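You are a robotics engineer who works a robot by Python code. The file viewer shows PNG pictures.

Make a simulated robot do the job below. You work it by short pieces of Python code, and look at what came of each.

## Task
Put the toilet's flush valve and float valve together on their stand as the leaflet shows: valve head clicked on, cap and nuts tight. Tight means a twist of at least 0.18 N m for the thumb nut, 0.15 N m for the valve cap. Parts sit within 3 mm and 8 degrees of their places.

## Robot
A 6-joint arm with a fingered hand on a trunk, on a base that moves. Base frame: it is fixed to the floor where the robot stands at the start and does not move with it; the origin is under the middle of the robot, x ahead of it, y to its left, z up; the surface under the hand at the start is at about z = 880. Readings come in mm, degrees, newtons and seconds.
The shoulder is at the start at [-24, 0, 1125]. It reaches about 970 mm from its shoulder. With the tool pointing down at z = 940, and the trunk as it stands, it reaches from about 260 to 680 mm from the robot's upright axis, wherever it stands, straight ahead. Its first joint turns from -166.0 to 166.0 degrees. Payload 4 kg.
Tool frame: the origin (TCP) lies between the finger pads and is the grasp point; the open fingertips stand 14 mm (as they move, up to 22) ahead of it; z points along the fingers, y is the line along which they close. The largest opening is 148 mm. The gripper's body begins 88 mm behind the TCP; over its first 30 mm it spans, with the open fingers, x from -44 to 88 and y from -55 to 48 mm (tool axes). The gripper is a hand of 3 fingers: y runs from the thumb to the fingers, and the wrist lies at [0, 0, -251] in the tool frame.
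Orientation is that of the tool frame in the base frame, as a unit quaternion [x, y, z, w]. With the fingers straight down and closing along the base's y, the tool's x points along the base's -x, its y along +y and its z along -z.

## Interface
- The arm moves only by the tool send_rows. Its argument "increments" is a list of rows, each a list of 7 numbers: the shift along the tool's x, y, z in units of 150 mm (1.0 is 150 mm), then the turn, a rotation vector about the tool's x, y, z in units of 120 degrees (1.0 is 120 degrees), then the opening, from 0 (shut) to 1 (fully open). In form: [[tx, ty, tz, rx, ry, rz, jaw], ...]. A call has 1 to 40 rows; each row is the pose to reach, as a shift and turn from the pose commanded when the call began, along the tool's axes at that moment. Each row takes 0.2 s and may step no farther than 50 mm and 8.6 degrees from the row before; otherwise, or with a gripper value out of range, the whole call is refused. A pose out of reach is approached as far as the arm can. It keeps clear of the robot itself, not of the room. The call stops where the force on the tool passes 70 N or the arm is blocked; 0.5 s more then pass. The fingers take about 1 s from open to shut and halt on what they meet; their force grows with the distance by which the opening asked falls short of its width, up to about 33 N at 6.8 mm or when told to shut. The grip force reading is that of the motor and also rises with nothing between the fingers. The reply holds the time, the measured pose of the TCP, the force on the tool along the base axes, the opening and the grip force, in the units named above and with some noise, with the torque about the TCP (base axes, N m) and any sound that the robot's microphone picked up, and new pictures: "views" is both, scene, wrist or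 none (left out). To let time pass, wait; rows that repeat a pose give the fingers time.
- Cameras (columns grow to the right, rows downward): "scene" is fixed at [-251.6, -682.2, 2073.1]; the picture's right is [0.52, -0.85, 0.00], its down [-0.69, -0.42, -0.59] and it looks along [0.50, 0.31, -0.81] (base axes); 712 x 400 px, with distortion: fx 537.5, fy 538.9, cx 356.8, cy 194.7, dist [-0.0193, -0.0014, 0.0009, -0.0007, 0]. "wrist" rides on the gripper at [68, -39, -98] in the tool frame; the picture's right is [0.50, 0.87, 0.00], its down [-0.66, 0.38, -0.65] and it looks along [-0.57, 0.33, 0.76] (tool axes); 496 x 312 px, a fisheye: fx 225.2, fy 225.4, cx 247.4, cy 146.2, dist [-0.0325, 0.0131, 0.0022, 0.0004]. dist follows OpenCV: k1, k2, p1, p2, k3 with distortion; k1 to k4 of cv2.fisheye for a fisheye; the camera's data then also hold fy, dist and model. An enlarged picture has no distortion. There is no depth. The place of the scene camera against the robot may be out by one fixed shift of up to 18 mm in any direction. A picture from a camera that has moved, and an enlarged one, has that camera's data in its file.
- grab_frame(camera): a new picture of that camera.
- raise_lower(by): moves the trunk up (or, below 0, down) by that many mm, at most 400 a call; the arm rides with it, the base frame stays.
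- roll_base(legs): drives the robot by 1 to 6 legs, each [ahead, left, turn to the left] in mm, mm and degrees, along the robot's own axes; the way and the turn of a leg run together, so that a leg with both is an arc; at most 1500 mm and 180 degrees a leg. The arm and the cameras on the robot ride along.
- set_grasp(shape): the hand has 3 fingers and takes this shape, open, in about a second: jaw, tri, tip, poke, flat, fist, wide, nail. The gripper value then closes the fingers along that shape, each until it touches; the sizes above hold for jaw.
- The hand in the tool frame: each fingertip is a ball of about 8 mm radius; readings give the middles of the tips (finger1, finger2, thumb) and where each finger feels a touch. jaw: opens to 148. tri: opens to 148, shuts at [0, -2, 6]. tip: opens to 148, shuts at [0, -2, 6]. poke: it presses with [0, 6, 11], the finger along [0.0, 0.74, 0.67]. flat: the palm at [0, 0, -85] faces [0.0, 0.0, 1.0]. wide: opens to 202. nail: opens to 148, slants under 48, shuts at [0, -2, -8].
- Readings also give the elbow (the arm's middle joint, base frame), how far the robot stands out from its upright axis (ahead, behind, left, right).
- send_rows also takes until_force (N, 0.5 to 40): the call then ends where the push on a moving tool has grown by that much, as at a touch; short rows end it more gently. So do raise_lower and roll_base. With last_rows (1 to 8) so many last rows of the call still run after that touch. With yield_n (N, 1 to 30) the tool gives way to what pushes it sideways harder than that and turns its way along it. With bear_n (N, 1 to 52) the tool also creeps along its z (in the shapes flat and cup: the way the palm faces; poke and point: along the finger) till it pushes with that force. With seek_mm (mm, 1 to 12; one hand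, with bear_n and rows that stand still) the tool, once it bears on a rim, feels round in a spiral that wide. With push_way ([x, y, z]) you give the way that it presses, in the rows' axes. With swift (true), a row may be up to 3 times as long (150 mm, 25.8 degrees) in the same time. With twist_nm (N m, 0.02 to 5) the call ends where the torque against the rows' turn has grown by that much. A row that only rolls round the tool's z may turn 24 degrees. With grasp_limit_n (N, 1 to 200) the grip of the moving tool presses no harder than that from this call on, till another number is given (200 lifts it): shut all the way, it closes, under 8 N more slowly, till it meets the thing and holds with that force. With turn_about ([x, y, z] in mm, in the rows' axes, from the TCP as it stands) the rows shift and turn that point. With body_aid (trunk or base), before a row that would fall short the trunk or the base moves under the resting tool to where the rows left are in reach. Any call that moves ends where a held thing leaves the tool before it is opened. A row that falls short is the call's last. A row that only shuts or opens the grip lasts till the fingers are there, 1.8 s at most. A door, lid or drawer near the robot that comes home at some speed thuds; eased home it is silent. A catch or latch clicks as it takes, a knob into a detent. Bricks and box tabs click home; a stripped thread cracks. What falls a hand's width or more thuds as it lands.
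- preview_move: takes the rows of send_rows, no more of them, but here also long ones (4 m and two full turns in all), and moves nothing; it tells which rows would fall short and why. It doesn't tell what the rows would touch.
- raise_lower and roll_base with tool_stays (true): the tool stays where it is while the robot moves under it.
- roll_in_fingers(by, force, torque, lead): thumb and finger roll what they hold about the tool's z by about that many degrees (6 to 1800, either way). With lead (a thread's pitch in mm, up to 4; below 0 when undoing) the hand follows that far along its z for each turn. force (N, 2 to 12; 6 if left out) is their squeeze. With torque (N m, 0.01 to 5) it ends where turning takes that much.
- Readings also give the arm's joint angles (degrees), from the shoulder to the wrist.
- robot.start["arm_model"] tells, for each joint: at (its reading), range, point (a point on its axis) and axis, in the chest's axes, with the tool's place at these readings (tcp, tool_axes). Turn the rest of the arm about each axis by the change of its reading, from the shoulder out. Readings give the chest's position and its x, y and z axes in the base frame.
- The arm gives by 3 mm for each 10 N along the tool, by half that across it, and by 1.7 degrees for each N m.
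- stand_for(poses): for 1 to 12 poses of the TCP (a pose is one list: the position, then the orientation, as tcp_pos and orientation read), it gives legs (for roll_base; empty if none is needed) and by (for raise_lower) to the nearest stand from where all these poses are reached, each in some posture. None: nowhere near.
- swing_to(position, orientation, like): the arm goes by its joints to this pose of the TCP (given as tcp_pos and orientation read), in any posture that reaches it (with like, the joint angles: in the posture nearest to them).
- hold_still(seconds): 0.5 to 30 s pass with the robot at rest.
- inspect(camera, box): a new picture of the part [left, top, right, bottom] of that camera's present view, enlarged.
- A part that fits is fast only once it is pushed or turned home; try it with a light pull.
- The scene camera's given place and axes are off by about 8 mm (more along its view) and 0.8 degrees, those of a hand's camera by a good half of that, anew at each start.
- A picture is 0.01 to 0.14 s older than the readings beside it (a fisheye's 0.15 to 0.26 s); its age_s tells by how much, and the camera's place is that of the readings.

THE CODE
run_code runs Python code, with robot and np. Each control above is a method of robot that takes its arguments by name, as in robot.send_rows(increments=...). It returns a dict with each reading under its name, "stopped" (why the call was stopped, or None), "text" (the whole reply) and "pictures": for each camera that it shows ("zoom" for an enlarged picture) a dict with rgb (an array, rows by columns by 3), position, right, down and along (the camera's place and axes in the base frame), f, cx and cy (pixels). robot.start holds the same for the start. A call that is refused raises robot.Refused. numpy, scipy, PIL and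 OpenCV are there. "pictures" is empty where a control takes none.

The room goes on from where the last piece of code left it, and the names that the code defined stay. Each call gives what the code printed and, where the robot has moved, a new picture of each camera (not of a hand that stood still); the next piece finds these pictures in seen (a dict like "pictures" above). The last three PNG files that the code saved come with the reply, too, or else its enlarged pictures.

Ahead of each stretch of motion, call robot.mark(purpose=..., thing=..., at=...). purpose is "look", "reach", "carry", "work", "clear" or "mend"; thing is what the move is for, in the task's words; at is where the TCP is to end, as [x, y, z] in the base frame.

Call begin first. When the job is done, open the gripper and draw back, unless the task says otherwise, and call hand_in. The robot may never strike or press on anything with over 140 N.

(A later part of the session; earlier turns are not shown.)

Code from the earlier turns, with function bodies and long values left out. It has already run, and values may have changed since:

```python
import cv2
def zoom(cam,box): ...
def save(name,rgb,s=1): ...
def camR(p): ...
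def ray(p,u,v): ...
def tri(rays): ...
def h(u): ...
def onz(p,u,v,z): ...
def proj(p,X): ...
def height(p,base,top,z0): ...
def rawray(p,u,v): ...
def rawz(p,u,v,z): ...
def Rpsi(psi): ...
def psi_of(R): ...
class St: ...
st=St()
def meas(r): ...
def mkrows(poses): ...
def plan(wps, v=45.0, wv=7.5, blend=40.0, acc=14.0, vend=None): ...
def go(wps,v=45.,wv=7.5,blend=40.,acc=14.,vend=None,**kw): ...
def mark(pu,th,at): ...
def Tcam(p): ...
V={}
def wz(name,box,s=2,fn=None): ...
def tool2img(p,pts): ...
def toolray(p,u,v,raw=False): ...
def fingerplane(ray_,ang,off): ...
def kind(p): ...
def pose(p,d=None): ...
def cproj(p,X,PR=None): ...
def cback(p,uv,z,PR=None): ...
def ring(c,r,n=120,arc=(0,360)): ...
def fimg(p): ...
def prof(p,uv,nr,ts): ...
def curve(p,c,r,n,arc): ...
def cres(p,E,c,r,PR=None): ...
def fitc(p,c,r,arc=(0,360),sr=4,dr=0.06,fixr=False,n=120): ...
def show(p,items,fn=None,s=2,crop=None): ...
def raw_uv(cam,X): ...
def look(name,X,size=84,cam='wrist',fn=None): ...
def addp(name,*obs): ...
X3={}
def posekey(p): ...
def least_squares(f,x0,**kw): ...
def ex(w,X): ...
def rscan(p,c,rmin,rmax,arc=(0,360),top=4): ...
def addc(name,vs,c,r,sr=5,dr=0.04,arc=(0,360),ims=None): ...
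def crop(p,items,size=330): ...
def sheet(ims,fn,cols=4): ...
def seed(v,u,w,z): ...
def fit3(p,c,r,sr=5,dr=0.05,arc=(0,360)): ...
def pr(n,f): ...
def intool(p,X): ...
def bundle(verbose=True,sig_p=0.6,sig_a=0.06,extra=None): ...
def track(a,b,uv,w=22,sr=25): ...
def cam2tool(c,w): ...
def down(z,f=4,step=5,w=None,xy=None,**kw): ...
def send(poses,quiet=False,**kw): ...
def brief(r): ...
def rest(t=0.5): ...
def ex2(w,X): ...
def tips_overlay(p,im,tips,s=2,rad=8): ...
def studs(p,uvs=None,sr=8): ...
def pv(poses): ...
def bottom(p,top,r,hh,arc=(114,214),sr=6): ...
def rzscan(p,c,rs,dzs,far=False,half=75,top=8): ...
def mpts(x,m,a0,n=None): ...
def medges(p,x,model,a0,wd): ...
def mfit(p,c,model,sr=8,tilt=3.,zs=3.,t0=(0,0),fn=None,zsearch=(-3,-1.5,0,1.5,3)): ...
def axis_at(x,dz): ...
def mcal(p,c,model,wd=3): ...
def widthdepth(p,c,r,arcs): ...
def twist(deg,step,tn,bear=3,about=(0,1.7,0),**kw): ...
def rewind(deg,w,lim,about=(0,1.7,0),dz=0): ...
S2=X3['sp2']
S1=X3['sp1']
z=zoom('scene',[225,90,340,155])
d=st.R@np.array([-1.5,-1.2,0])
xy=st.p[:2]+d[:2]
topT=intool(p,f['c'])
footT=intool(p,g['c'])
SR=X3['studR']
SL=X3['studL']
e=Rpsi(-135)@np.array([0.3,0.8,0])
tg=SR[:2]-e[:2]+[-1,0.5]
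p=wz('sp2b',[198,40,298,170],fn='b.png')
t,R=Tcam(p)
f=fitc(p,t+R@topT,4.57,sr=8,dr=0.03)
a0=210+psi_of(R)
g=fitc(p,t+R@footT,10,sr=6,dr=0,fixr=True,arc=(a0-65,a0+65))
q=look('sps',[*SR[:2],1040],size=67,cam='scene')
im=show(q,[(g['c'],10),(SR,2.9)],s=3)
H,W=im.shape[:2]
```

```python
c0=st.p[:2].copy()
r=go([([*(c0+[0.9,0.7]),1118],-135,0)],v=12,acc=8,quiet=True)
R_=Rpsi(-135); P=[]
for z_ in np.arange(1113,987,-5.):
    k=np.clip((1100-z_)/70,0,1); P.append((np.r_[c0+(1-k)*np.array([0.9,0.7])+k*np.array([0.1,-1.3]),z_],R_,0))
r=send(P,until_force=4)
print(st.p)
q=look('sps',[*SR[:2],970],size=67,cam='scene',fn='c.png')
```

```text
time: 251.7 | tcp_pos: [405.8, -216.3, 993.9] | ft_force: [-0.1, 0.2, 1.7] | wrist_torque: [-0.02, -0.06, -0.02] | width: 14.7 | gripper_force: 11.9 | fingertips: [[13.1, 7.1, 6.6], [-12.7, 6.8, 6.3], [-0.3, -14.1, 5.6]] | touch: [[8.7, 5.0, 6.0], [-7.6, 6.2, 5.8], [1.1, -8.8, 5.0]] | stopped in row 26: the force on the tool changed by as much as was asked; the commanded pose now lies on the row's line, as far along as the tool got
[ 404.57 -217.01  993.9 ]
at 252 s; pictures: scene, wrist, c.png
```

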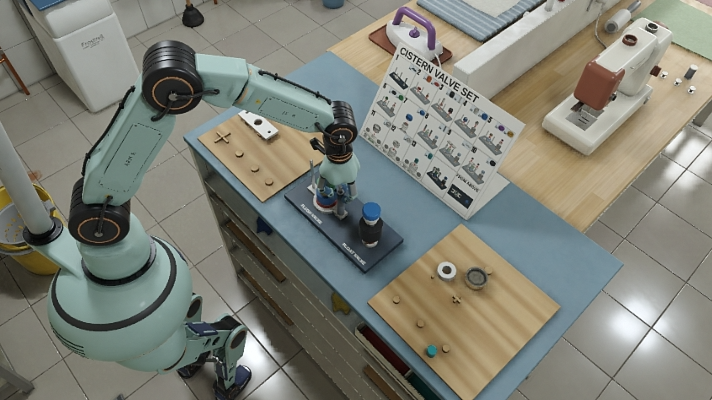

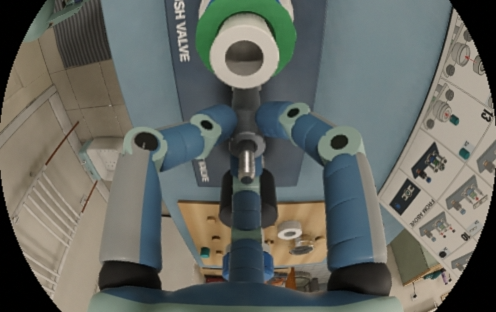

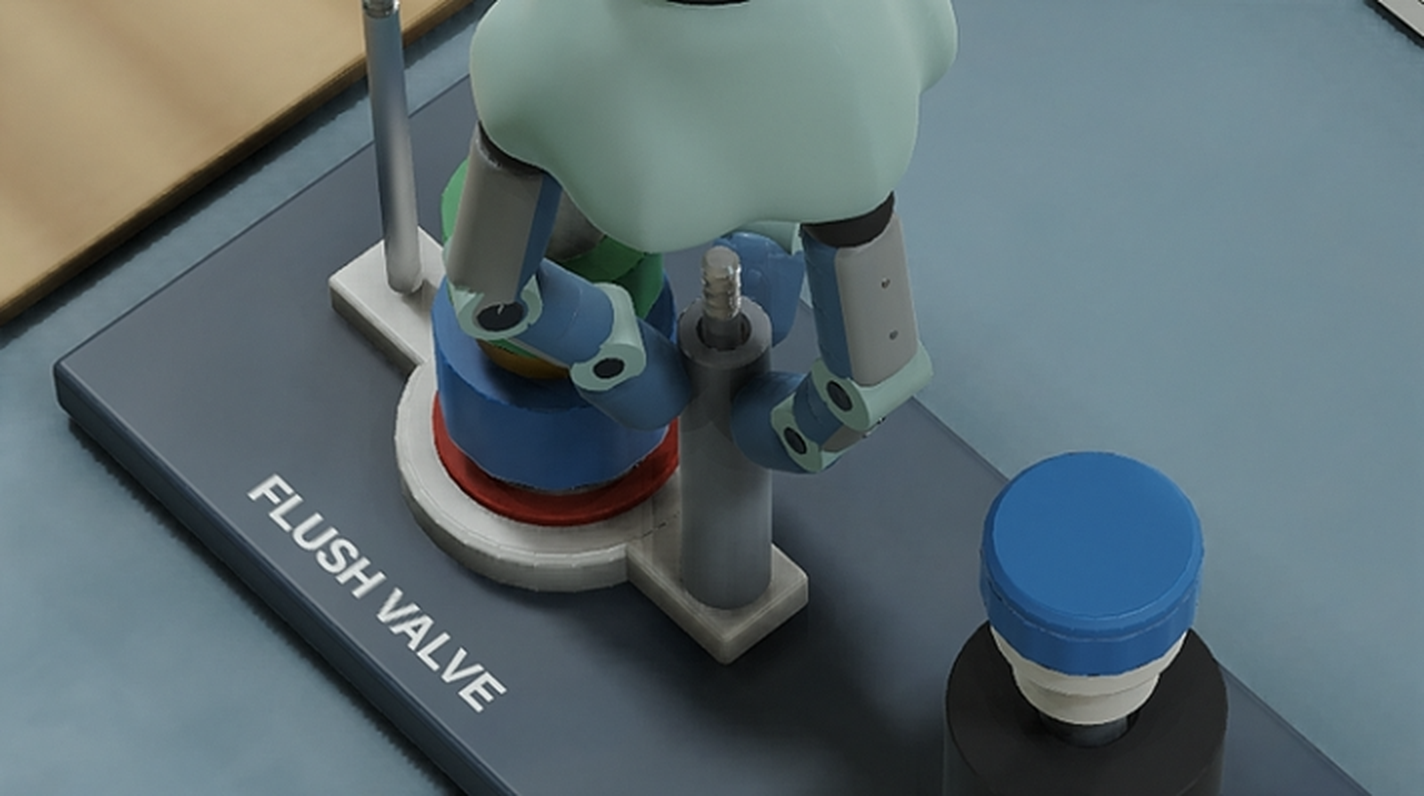

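```python
SR_cmd=st.p.copy()
mark('clear','spacer',[st.p[0],st.p[1],1062])
send([(st.p,st.R,34)],quiet=True)
mark('reach','spacer',[S1[0],S1[1],970])
r=go([([st.p[0],st.p[1],1068],-135,36),([600,12,1062],-82,38),([S1[0]+0.5,S1[1],1025],-75,38),([S1[0]+0.5,S1[1],1001],-75,38)],blend=[18,40,15])
r=rest()
p=look('sp1a',S1,size=84); t,R=Tcam(p); print(t)
f=fitc(p,S1,4.6,sr=20,dr=0.1); pr('hole',f); g=fitc(p,f['c'],9.9,sr=3,dr=0.05); pr('out',g); print(intool(p,f['c']),intool(p,g['c']))
show(p,[f,g],'a.png')
```

```text
time: 256.0 | tcp_pos: [651.9, 71.5, 1002.0] | ft_force: [-0.1, -0.4, -0.5] | wrist_torque: [0.03, 0.02, 0.01] | width: 38.3 | gripper_force: 0.0 | fingertips: [[23.0, 13.1, 5.6], [-23.9, 13.1, 6.9], [-0.2, -27.2, 6.2]]
time: 256.5 | tcp_pos: [652.0, 71.6, 1001.9] | ft_force: [-0.5, -0.4, 0.4] | mean force: [-0.39, 0.19, 0.01] | wrist_torque: [0.02, 0.0, -0.02] | width: 38.3 | gripper_force: 0.1 | fingertips: [[23.0, 13.1, 5.6], [-23.9, 13.1, 6.9], [-0.2, -27.2, 6.2]]
[ 651.87   70.57 1001.51]
hole [649.79  72.65 975.58] r 4.55 n 120 rms 0.18
out [650.    72.44 975.58] r 9.97 n 103 rms 0.33
[ 2.62 -1.62 25.92] [ 2.35 -1.48 25.92]
at 256 s; pictures: scene, wrist, a.png
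```

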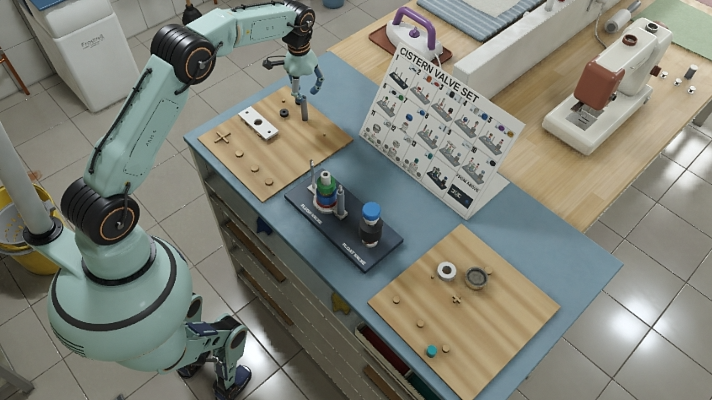

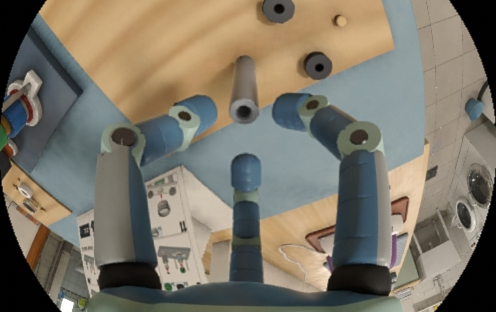

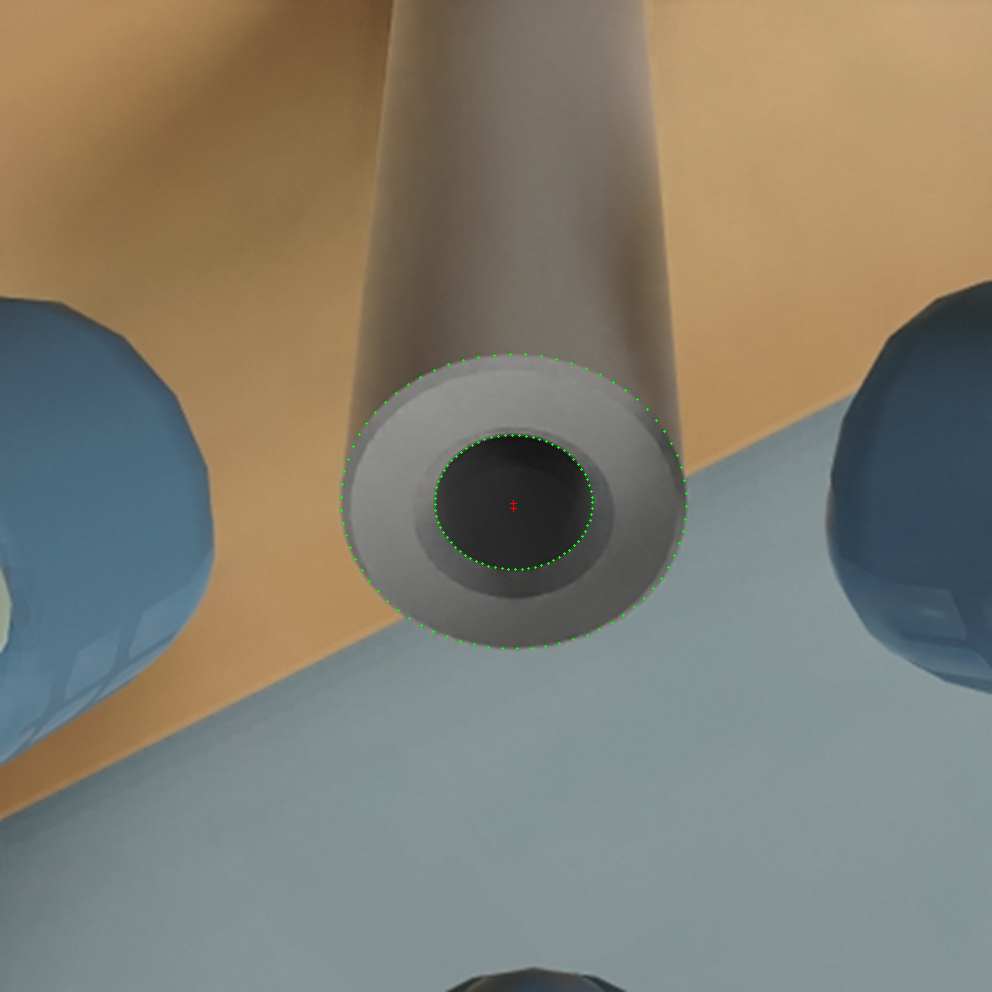

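```python
N1=X3['nut1']; N2=X3['nut2']
for n,X in (('n1a',N1),('n2a',N2)):
    q=look(n,X,size=60); f=fitc(q,X,13.4,sr=15,dr=0.04); pr(n,f); g=fitc(q,f['c'],4.75,sr=4,dr=0.15); pr(n,g); show(q,[f,g],n+'.png',s=1)
d=st.R@np.array([1.2,-2.05,0]); xy=st.p[:2]+d[:2]
r=go([([*xy,970],-75,31)],v=14,acc=8,quiet=True)
r=send([(st.p,st.R,0)],grasp_limit_n=12)
assert 11<r['width']<18 and len(r['touch'])==3
e=Rpsi(-75)@np.array([0.3,1.0,0]); tg=SL[:2]-e[:2]+[-0.5,0.3]
mark('carry','spacer',[*tg,994])
r=go([([st.p[0],st.p[1],1025],-75,0),([520,-38,1142],-75,0),([*tg,1140],-75,0)],blend=[30,60],quiet=True)
r=rest()
p=wz('sp1b',[198,40,298,170]); t,R=Tcam(p); print(t)
f=fitc(p,t+R@topT,4.57,sr=12,dr=0.03); pr('hole',f); print(intool(p,f['c']))
a0=210+psi_of(R)
g=fitc(p,t+R@footT,10,sr=12,dr=0,fixr=True,arc=(a0-65,a0+65)); pr('foot',g); print(intool(p,g['c']))
s=fitc(p,SL,2.9,sr=8,dr=0.05); pr('stud',s)
show(p,[f,g,s,(SL-[0,0,60],4),(SL-[0,0,114],4)],'a.png')
q=look('sps',[*SL[:2],1040],size=67,cam='scene'); im=show(q,[(g['c'],10),(s['c'],2.9)],s=3); H,W=im.shape[:2]; save('c.png',im[H//2-450:H//2+450,W//2-450:W//2+450])
```

```text
n1a [629.26 135.2  901.85] r 13.42 n 71 rms 0.33
n1a [629.25 135.29 901.85] r 4.99 n 111 rms 0.27
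n2a [697.26 125.91 901.97] r 13.42 n 96 rms 0.31
n2a [697.35 125.89 901.97] r 4.37 n 118 rms 0.29
time: 258.8 | tcp_pos: [650.3, 73.3, 970.3] | ft_force: [0.3, -0.4, -0.1] | mean force: [0.25, 0.08, 0.08] | wrist_torque: [-0.02, 0.01, 0.03] | width: 12.8 | gripper_force: 12.1 | fingertips: [[12.2, 7.2, 5.7], [-13.5, 8.0, 5.7], [-0.5, -14.0, 5.9]] | touch: [[6.9, 6.3, 5.7], [-10.2, 4.9, 6.1], [-1.6, -8.9, 5.7]]
time: 261.9 | tcp_pos: [432.0, -110.1, 1140.1] | ft_force: [-0.2, 0.2, 0.6] | mean force: [0.02, 0.0, -0.01] | wrist_torque: [-0.03, 0.0, 0.01] | width: 14.1 | gripper_force: 12.3 | fingertips: [[10.8, 6.5, 4.9], [-14.1, 7.9, 6.1], [-0.1, -12.3, 4.9]] | touch: [[5.8, 6.4, 5.3], [-9.8, 4.6, 5.8], [-1.8, -8.4, 5.4]]
[ 433.85 -112.27 1139.57]
hole [ 433.64 -110.69 1144.22] r 4.32 n 30 rms 0.35
[ 1.57  0.25 -4.66]
foot [ 436.3  -111.95 1054.14] r 10.00 n 110 rms 0.37
[-0.18  1.91 85.45]
stud [ 434.77 -110.84 1023.42] r 3.35 n 65 rms 0.40
at 262 s; pictures: scene, wrist, n2a.png, a.png, c.png
```

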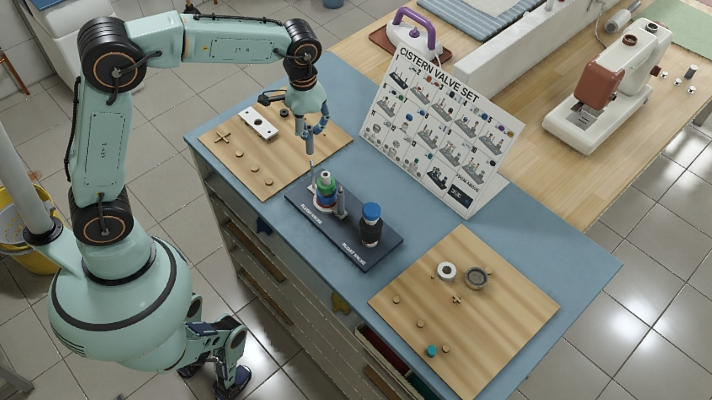

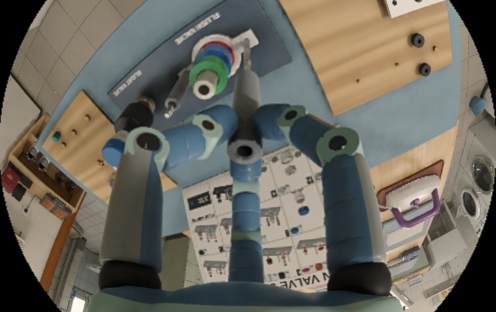

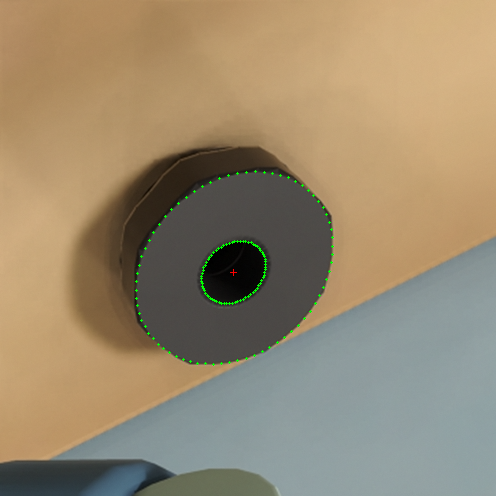

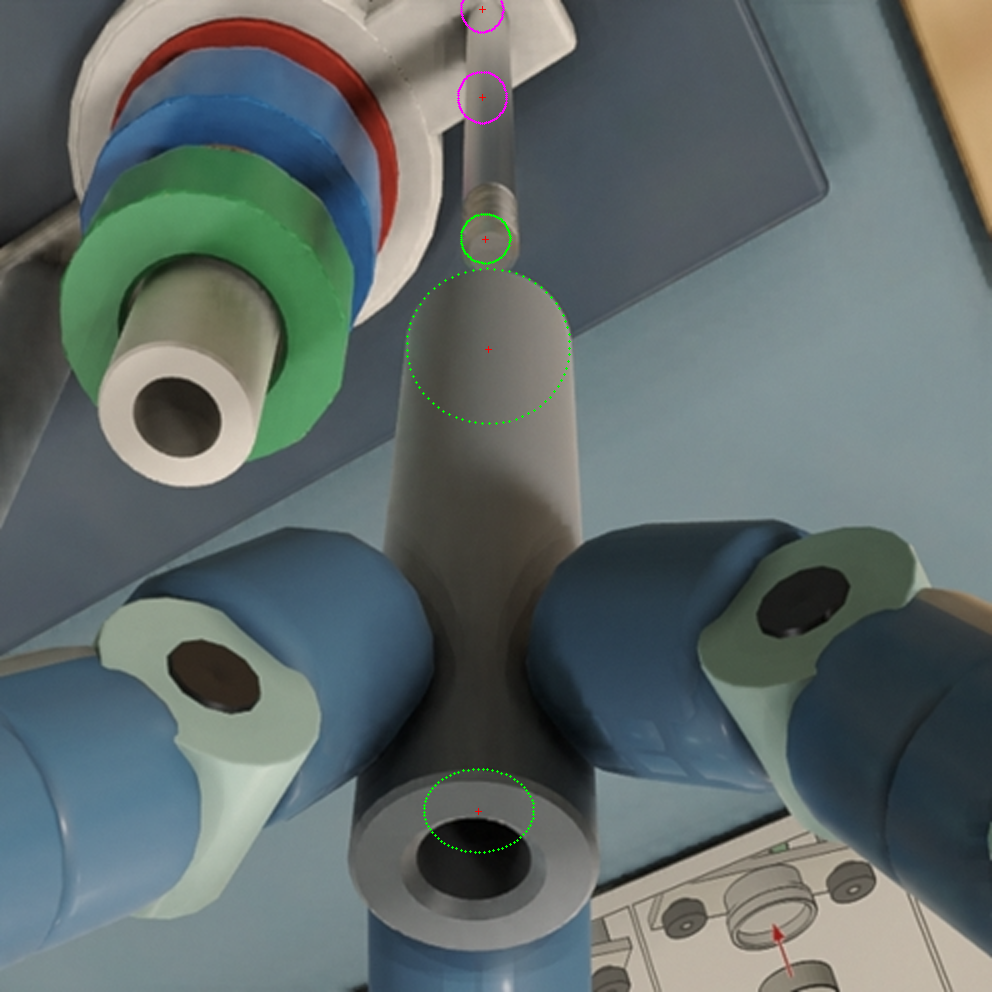

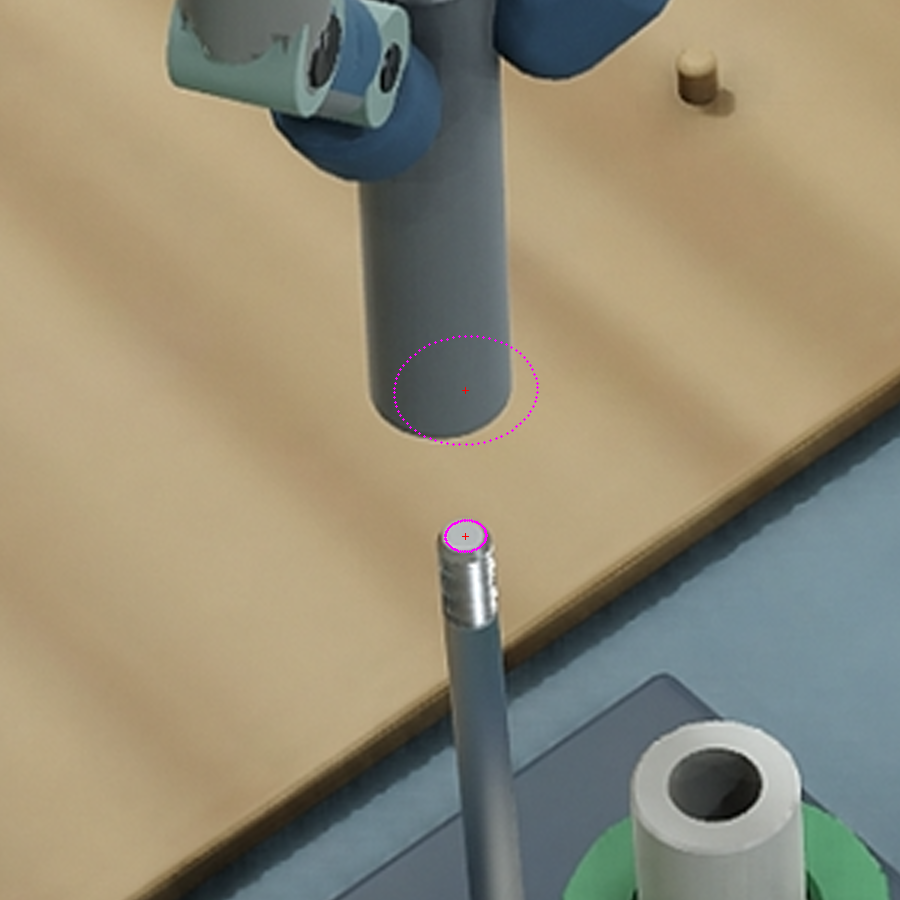

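```python
p=V['sp1b']; q=V['sps']
c=cback(p,[h(474),h(860)],1146.8)[0]
f=fit3(p,c,4.57,sr=4); pr('hole',f); f1=fit3(p,c,9.95,sr=5); pr('out',f1); print(intool(p,f['c']),intool(p,f1['c']))
for zf in (1054,1056,1058):
    g=fitc(p,cback(p,[h(488),h(349)],zf)[0],10,sr=6,dr=0,fixr=True,arc=(a0-65,a0+65)); pr('foot',g)
stw=cback(p,[h(491),h(245)],1023.4)[0]; print('stud',stw)
gs=fitc(q,[434.5,-109,1056],10,sr=10,dr=0,fixr=True,arc=(140,290)); pr('foot scene',gs)
ss=fitc(q,SL,2.9,sr=5,dr=0.05); pr('stud scene',ss)
im=show(q,[gs,ss],s=3); H,W=im.shape[:2]; save('c.png',im[H//2-450:H//2+450,W//2-450:W//2+450])
show(p,[f,f1,g,(stw,2.9),(stw-[0,0,1.2],4)],'a.png')
print(st.p)
```

```text
hole [ 437.18 -114.94 1143.82] r 4.57 n 108 rms 0.35
out [ 436.45 -114.09 1145.61] r 9.95 n 85 rms 0.47
[-3.45  2.56 -4.23] [-2.45  2.08 -6.02]
foot [ 436.34 -111.99 1054.  ] r 10.00 n 105 rms 0.34
foot [ 435.76 -111.44 1056.  ] r 10.00 n 113 rms 0.31
foot [ 435.21 -110.89 1058.  ] r 10.00 n 114 rms 0.25
stud [ 435.98 -110.92 1023.4 ]
foot scene [ 434.13 -109.48 1056.  ] r 10.00 n 120 rms 0.19
stud scene [ 434.58 -110.52 1023.42] r 2.93 n 120 rms 0.22
[ 432.67 -111.03 1140.  ]
at 262 s; pictures: c.png, a.png
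```

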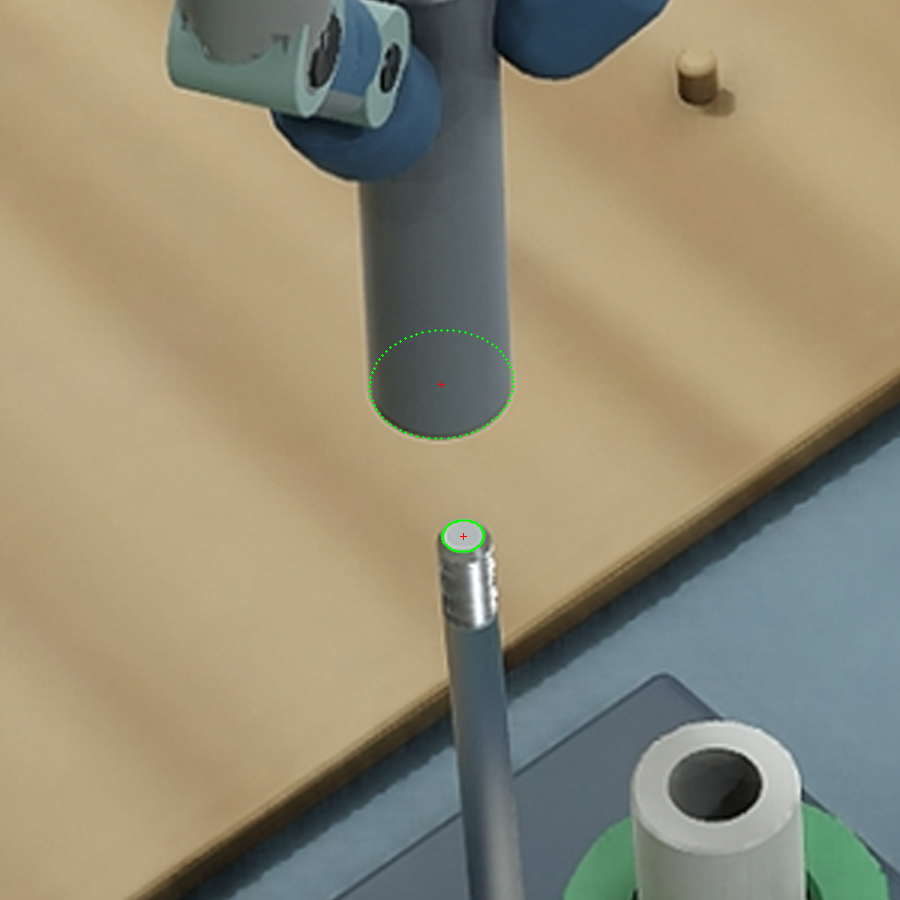

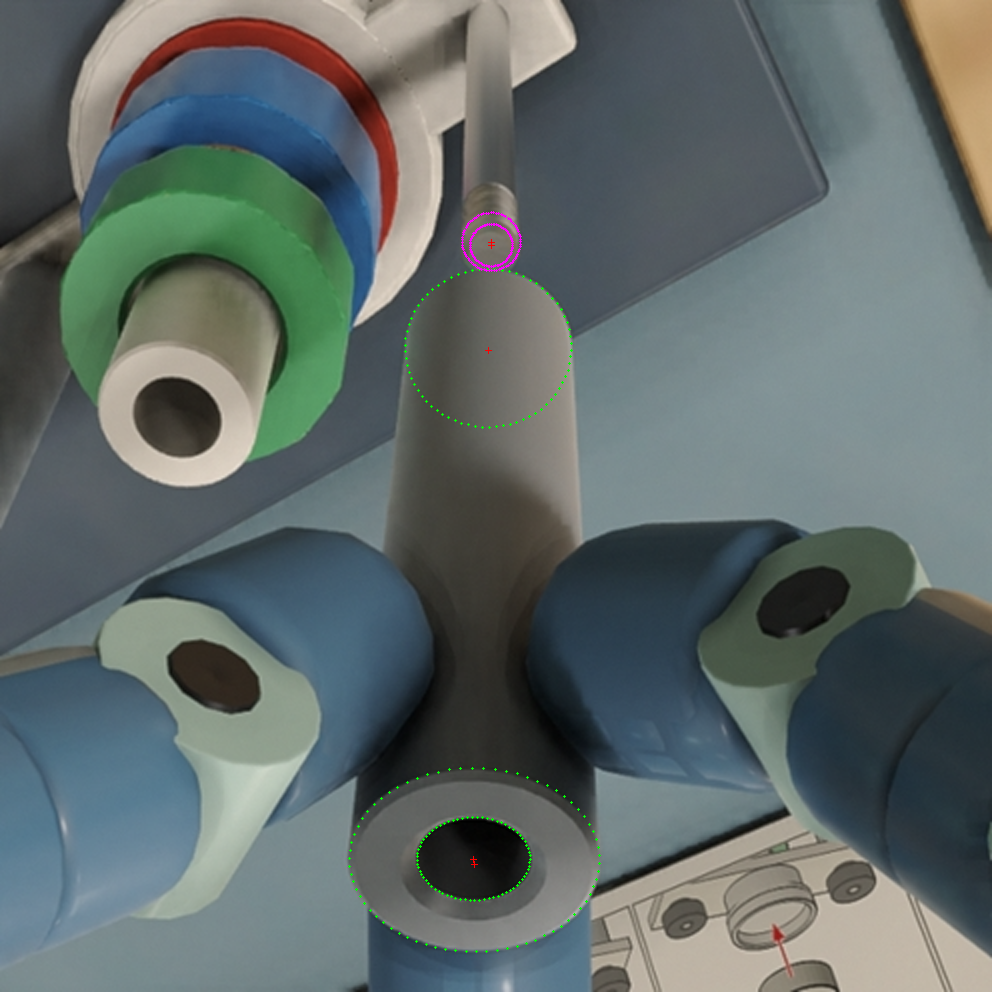

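```python
c0=st.p[:2].copy(); e0=np.array([0.8,-0.15]); e1=np.array([0,2.0])
r=go([([*(c0+e0),1115],-75,0)],v=12,acc=8,quiet=True)
R_=Rpsi(-75); P=[]
for z_ in np.arange(1110,983,-5.):
    k=np.clip((1098-z_)/70,0,1); P.append((np.r_[c0+(1-k)*e0+k*e1,z_],R_,0))
r=send(P,until_force=4)
print(st.p)
q=look('sps',[*SL[:2],960],size=67,cam='scene',fn='c.png')
```

```text
time: 268.7 | tcp_pos: [433.6, -109.3, 993.3] | ft_force: [0.1, 0.1, 2.2] | wrist_torque: [0.03, 0.02, -0.02] | width: 13.5 | gripper_force: 10.6 | fingertips: [[12.8, 6.2, 6.2], [-13.6, 8.4, 5.8], [-0.5, -13.7, 6.7]] | touch: [[7.0, 5.7, 6.1], [-10.1, 4.7, 5.2], [-0.5, -8.0, 6.8]] | stopped in row 26: the force on the tool changed by as much as was asked; the commanded pose now lies on the row's line, as far along as the tool got
[ 432.67 -109.03  993.3 ]
at 269 s; pictures: scene, wrist, c.png
```

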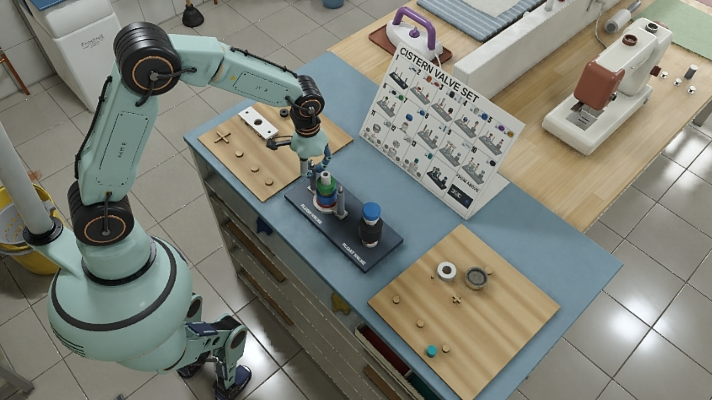

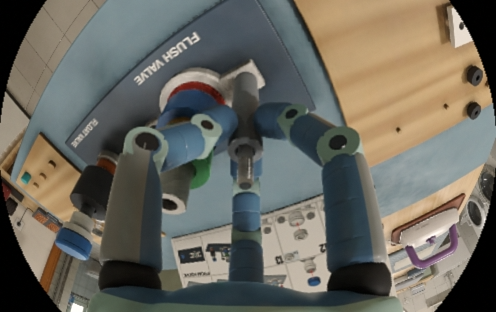

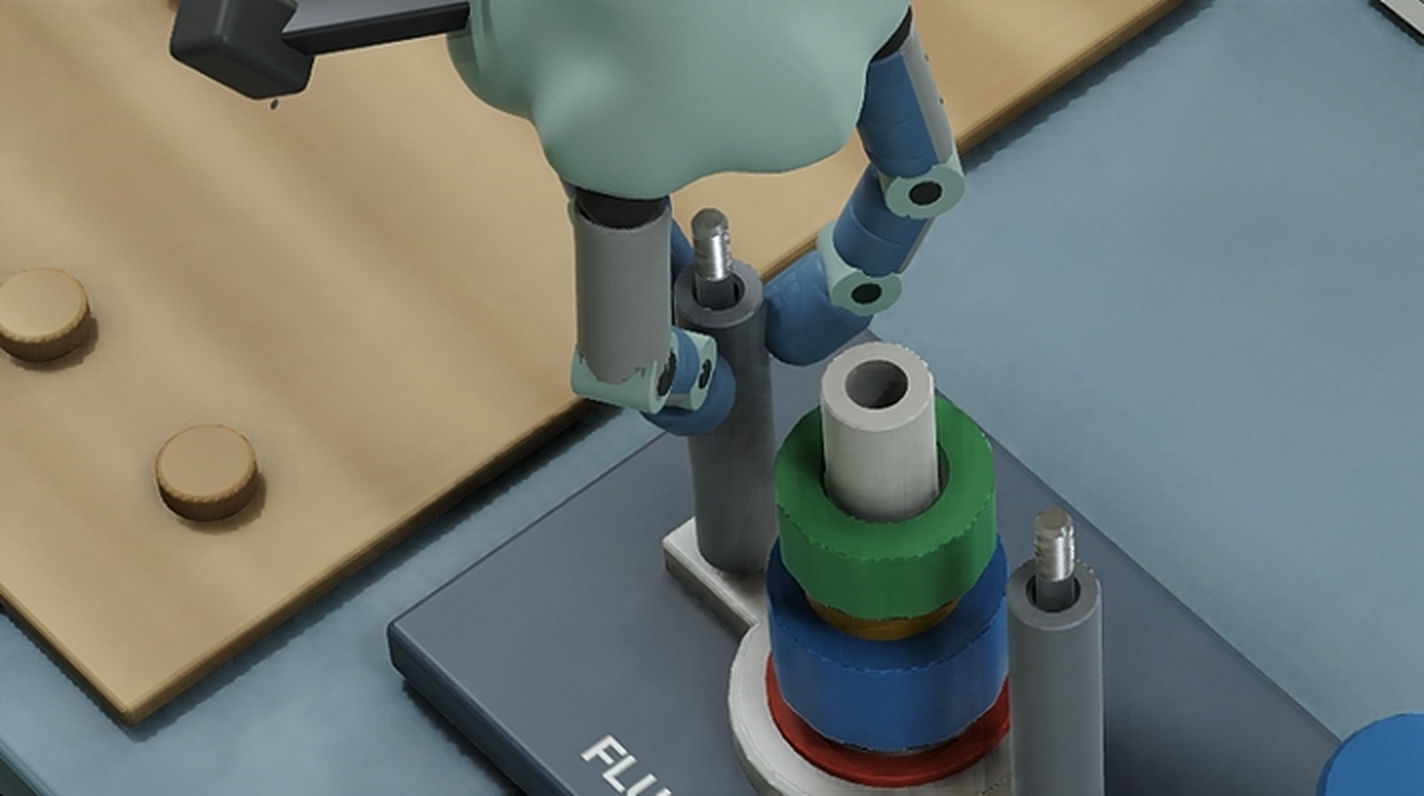

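```python
q=V['trayL']
K=cback(q,[[h(165),h(292)],[h(322),h(198)],[h(666),h(497)],[h(510),h(598)]],903.3); print(K)
cB=K.mean(0); L=(K[0]+K[1]-K[2]-K[3])/2; Wd=(K[1]+K[2]-K[0]-K[3])/2; print(cB,np.linalg.norm(L),np.linalg.norm(Wd),np.degrees(np.arctan2(L[1],L[0])))
el=L/np.linalg.norm(L); ew=Wd/np.linalg.norm(Wd)
for nm,uv,z_ in (('barA top',[(249,391),(279,417)],896),('barB top',[(406,535),(438,562)],896),('barA bot',[(254,418),(283,443)],885),('barB bot',[(410,555),(441,580)],885),('corner bot',[(513,617)],896),('corner bot',[(513,617)],897.5)):
    X=cback(q,[[h(a),h(b)] for a,b in uv],z_); print(nm,np.round((X-cB)@np.c_[el,ew],1).tolist())
for n,r_ in (('bh1',5.3),('bridge',13.2),('bh2',5.3)):
    f=fitc(q,X3[n],r_,sr=5,dr=0.05); pr(n,f)
im=cv2.resize(q['rgb'][80:350,60:360],None,fx=4,fy=4,interpolation=cv2.INTER_CUBIC); save('a.png',im)
```

```text
[[546.04 246.05 903.3 ]
 [592.78 234.02 903.3 ]
 [556.83  99.82 903.3 ]
 [510.52 111.42 903.3 ]]
[551.55 172.83 903.3 ] 139.08815038995337 48.00165979376055 75.1141719822422
barA top [[34.3, -25.2], [22.1, -25.2]]
barB top [[-30.5, -26.7], [-42.9, -26.5]]
barA bot [[35.8, -24.7], [24.1, -24.7]]
barB bot [[-27.3, -24.9], [-39.0, -24.5]]
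corner bot [[-69.3, -24.5]]
corner bot [[-70.5, -25.2]]
bh1 [537.43 120.32 903.41] r 4.86 n 120 rms 0.19
bridge [551.88 173.62 903.18] r 13.13 n 118 rms 0.25
bh2 [565.89 226.48 903.47] r 4.90 n 120 rms 0.19
at 269 s; pictures: a.png
```

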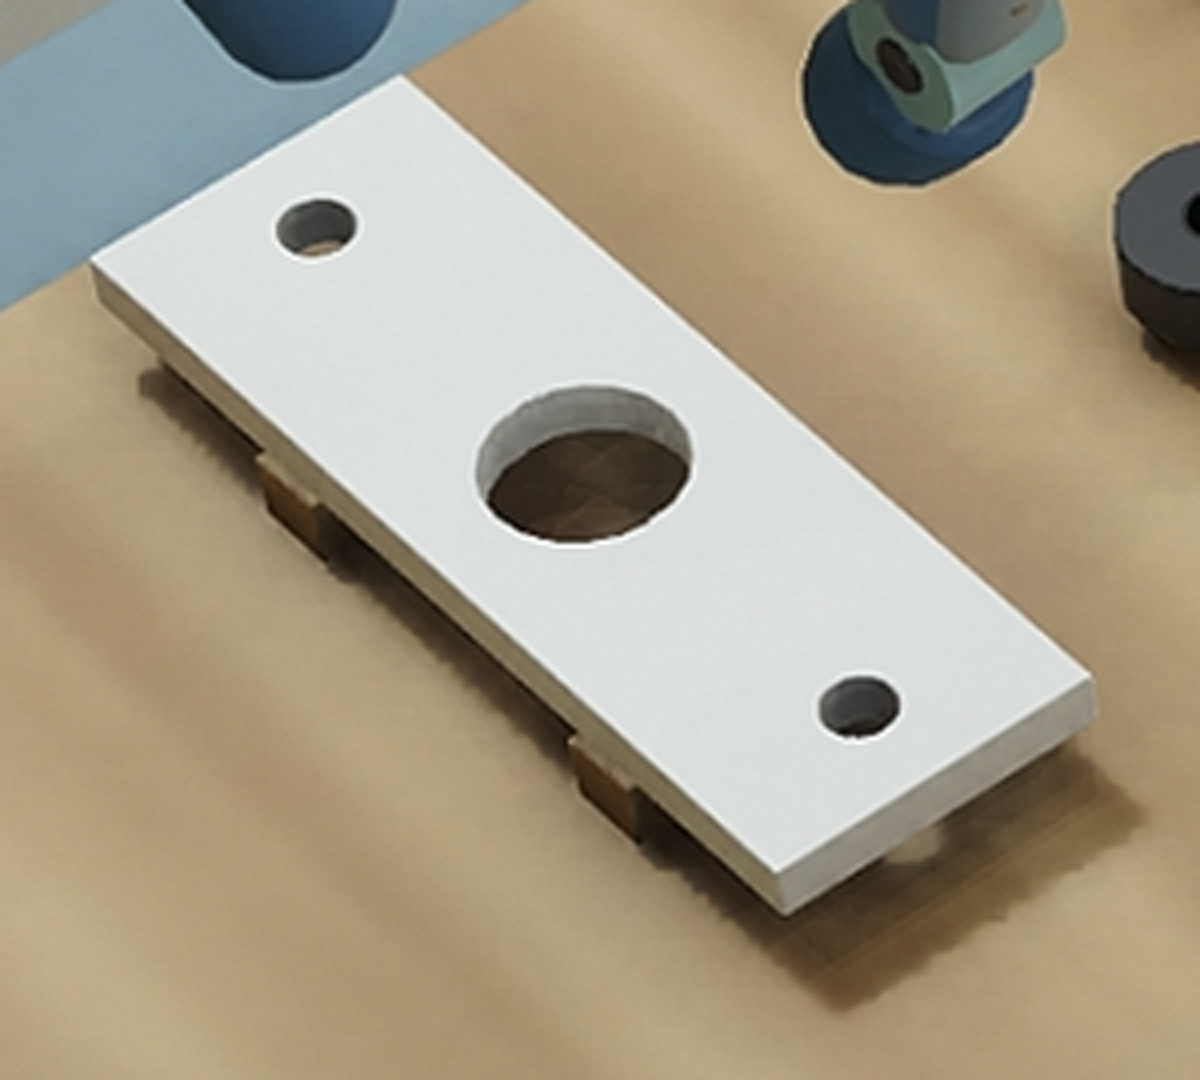

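```python
SL_cmd=st.p.copy()
mark('clear','spacer',[st.p[0],st.p[1],1060])
send([(st.p,st.R,34)],quiet=True)
B0=np.array([561.0,170.9])
mark('reach','bridge plate',[*B0,908])
r=go([([st.p[0],st.p[1],1064],-75,36),([470,-30,1058],-85,70),([*B0,985],-105,94),([*B0,942],-105,94)],blend=[16,40,25])
r=rest()
p=wz('br1',[133,0,363,230]); t,R=Tcam(p); print(t,psi_of(R))
F=[]
for n,r_ in (('bh1',4.9),('bridge',13.1),('bh2',4.9)):
    q=look('br_'+n,X3[n],size=70); f=fitc(q,[*X3[n][:2],903.3],r_,sr=16,dr=0.04); pr(n,f); print(intool(q,f['c'])); F.append(f)
d=F[2]['c']-F[0]['c']; print(np.linalg.norm(d),np.degrees(np.arctan2(d[1],d[0])))
show(p,F,'a.png')
```

```text
time: 272.7 | tcp_pos: [561.6, 170.6, 944.5] | ft_force: [0.3, 0.4, 0.5] | wrist_torque: [0.02, -0.01, -0.01] | width: 92.9 | gripper_force: 0.1 | fingertips: [[46.9, 27.1, 6.0], [-46.7, 28.8, 5.5], [-0.5, -55.5, 5.7]]
time: 273.2 | tcp_pos: [561.5, 170.4, 944.7] | ft_force: [-0.3, 0.5, -0.1] | mean force: [0.2, 0.04, 0.42] | wrist_torque: [0.03, -0.02, -0.01] | width: 92.9 | gripper_force: 0.0 | fingertips: [[46.9, 27.1, 6.0], [-46.7, 28.8, 5.5], [-0.5, -55.5, 5.7]]
[562.64 171.45 943.16] -104.819602777288
bh1 [537.87 120.53 903.3 ] r 5.16 n 82 rms 0.40
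[-55.48 -11.05  39.93]
bridge [552.06 174.26 903.3 ] r 13.24 n 95 rms 0.41
[  0.09 -11.07  39.82]
bh2 [566.35 227.76 903.3 ] r 4.96 n 102 rms 0.38
[ 55.46 -10.94  39.71]
110.94685678391238 75.1226933690333
at 273 s; pictures: scene, wrist, a.png
```

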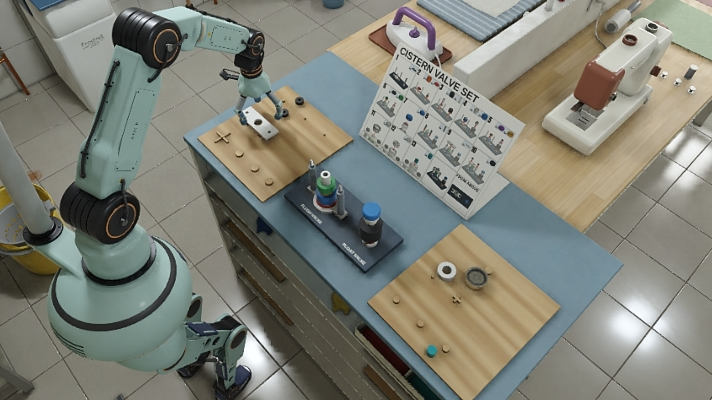

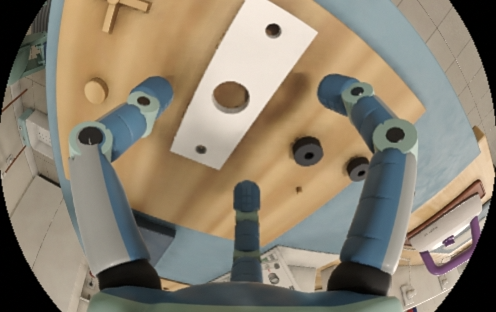

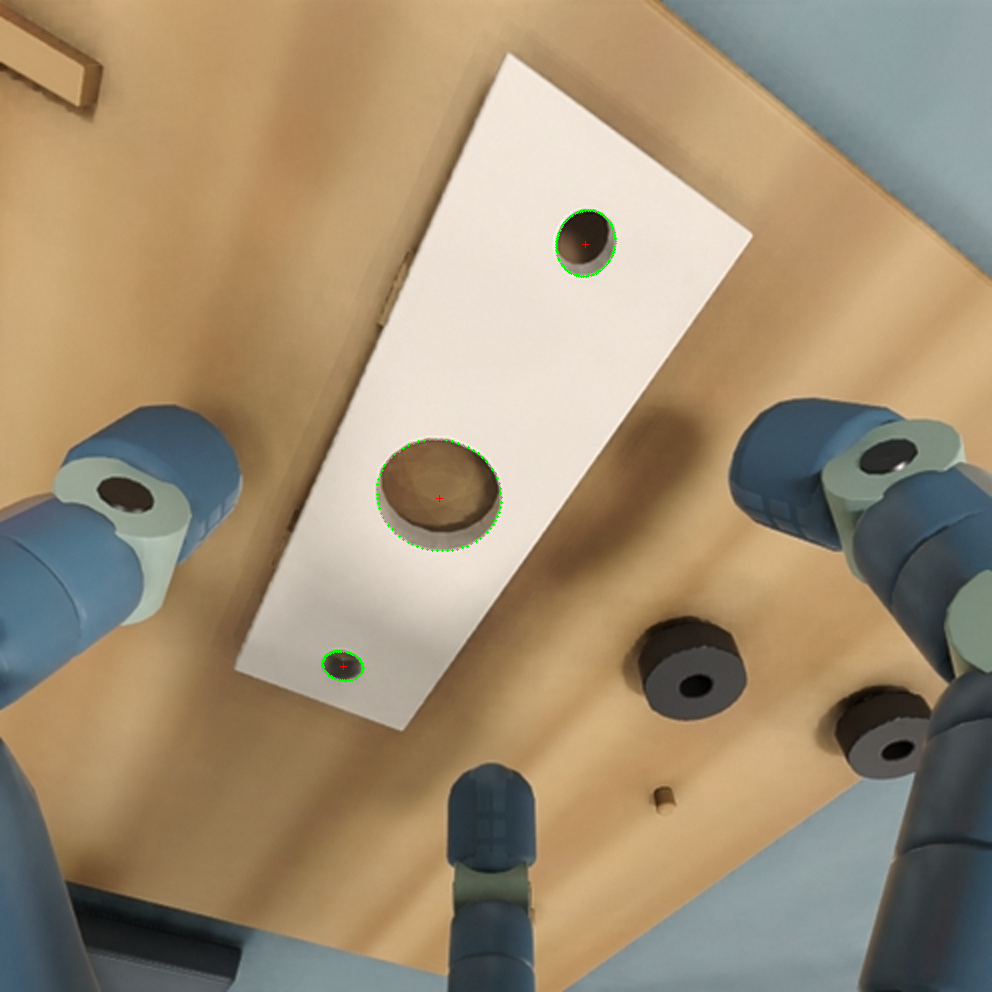

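```python
d=st.R@np.array([0,-1.2,0]); xy=st.p[:2]+d[:2]
r=go([([*xy,907.6],-105,90)],v=14,acc=8)
r=send([(st.p,st.R,0)],grasp_limit_n=10)
r=rest()
p=wz('br2',[113,0,383,270]); t,R=Tcam(p); print(t,psi_of(R))
F=[]
for n,r_ in (('bh1',4.9),('bridge',13.1),('bh2',4.9)):
    q=look('br_'+n,X3[n],size=70); f=fitc(q,[*X3[n][:2],903.3],r_,sr=20,dr=0.04); pr(n,f); print(intool(q,f['c'])); F.append(f)
d=F[2]['c']-F[0]['c']; print(np.linalg.norm(d),np.degrees(np.arctan2(d[1],d[0])))
show(p,F,'a.png')
q=look('sps',[552,173,905],size=67,cam='scene',fn='c.png')
```

```text
time: 274.5 | tcp_pos: [561.6, 171.2, 908.3] | ft_force: [0.3, -0.1, 0.5] | wrist_torque: [0.01, 0.03, -0.01] | width: 88.8 | gripper_force: 0.0 | fingertips: [[45.2, 26.0, 6.1], [-45.2, 25.8, 5.3], [-0.1, -52.4, 5.9]]
time: 276.0 | tcp_pos: [561.6, 171.2, 908.6] | ft_force: [-0.1, -1.6, 0.9] | mean force: [0.24, 0.04, -0.03] | wrist_torque: [0.0, 0.02, -0.01] | width: 64.4 | gripper_force: 7.5 | fingertips: [[35.7, 21.5, 5.2], [-32.0, 18.9, 5.5], [0.0, -42.4, 6.0]] | touch: [-, [-32.1, 12.0, 6.2], [-0.1, -35.1, 5.4]]
time: 276.5 | tcp_pos: [561.6, 171.2, 908.4] | ft_force: [-0.3, -0.6, 0.3] | mean force: [0.52, 0.28, 0.73] | wrist_torque: [0.03, 0.0, 0.0] | width: 59.2 | gripper_force: 9.8 | fingertips: [[25.4, 17.8, 4.1], [-24.7, 17.7, 4.9], [-0.3, -41.7, 5.4]] | touch: [[25.8, 12.3, 5.1], [-24.9, 11.3, 6.2], [-0.2, -36.6, 6.4]]
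[560.8  171.39 909.28] -104.81661647466996
bh1 [537.92 119.24 903.3 ] r 4.83 n 67 rms 0.39
[-56.27  -8.8    5.92]
bridge [550.97 174.22 903.3 ] r 13.52 n 73 rms 0.39
[  0.22 -10.24   5.95]
bh2 [563.85 227.88 903.3 ] r 4.69 n 18 rms 0.35
[ 55.4  -11.51   5.98]
111.6947356420925 76.57243625020155
at 276 s; pictures: scene, wrist, a.png, c.png
```

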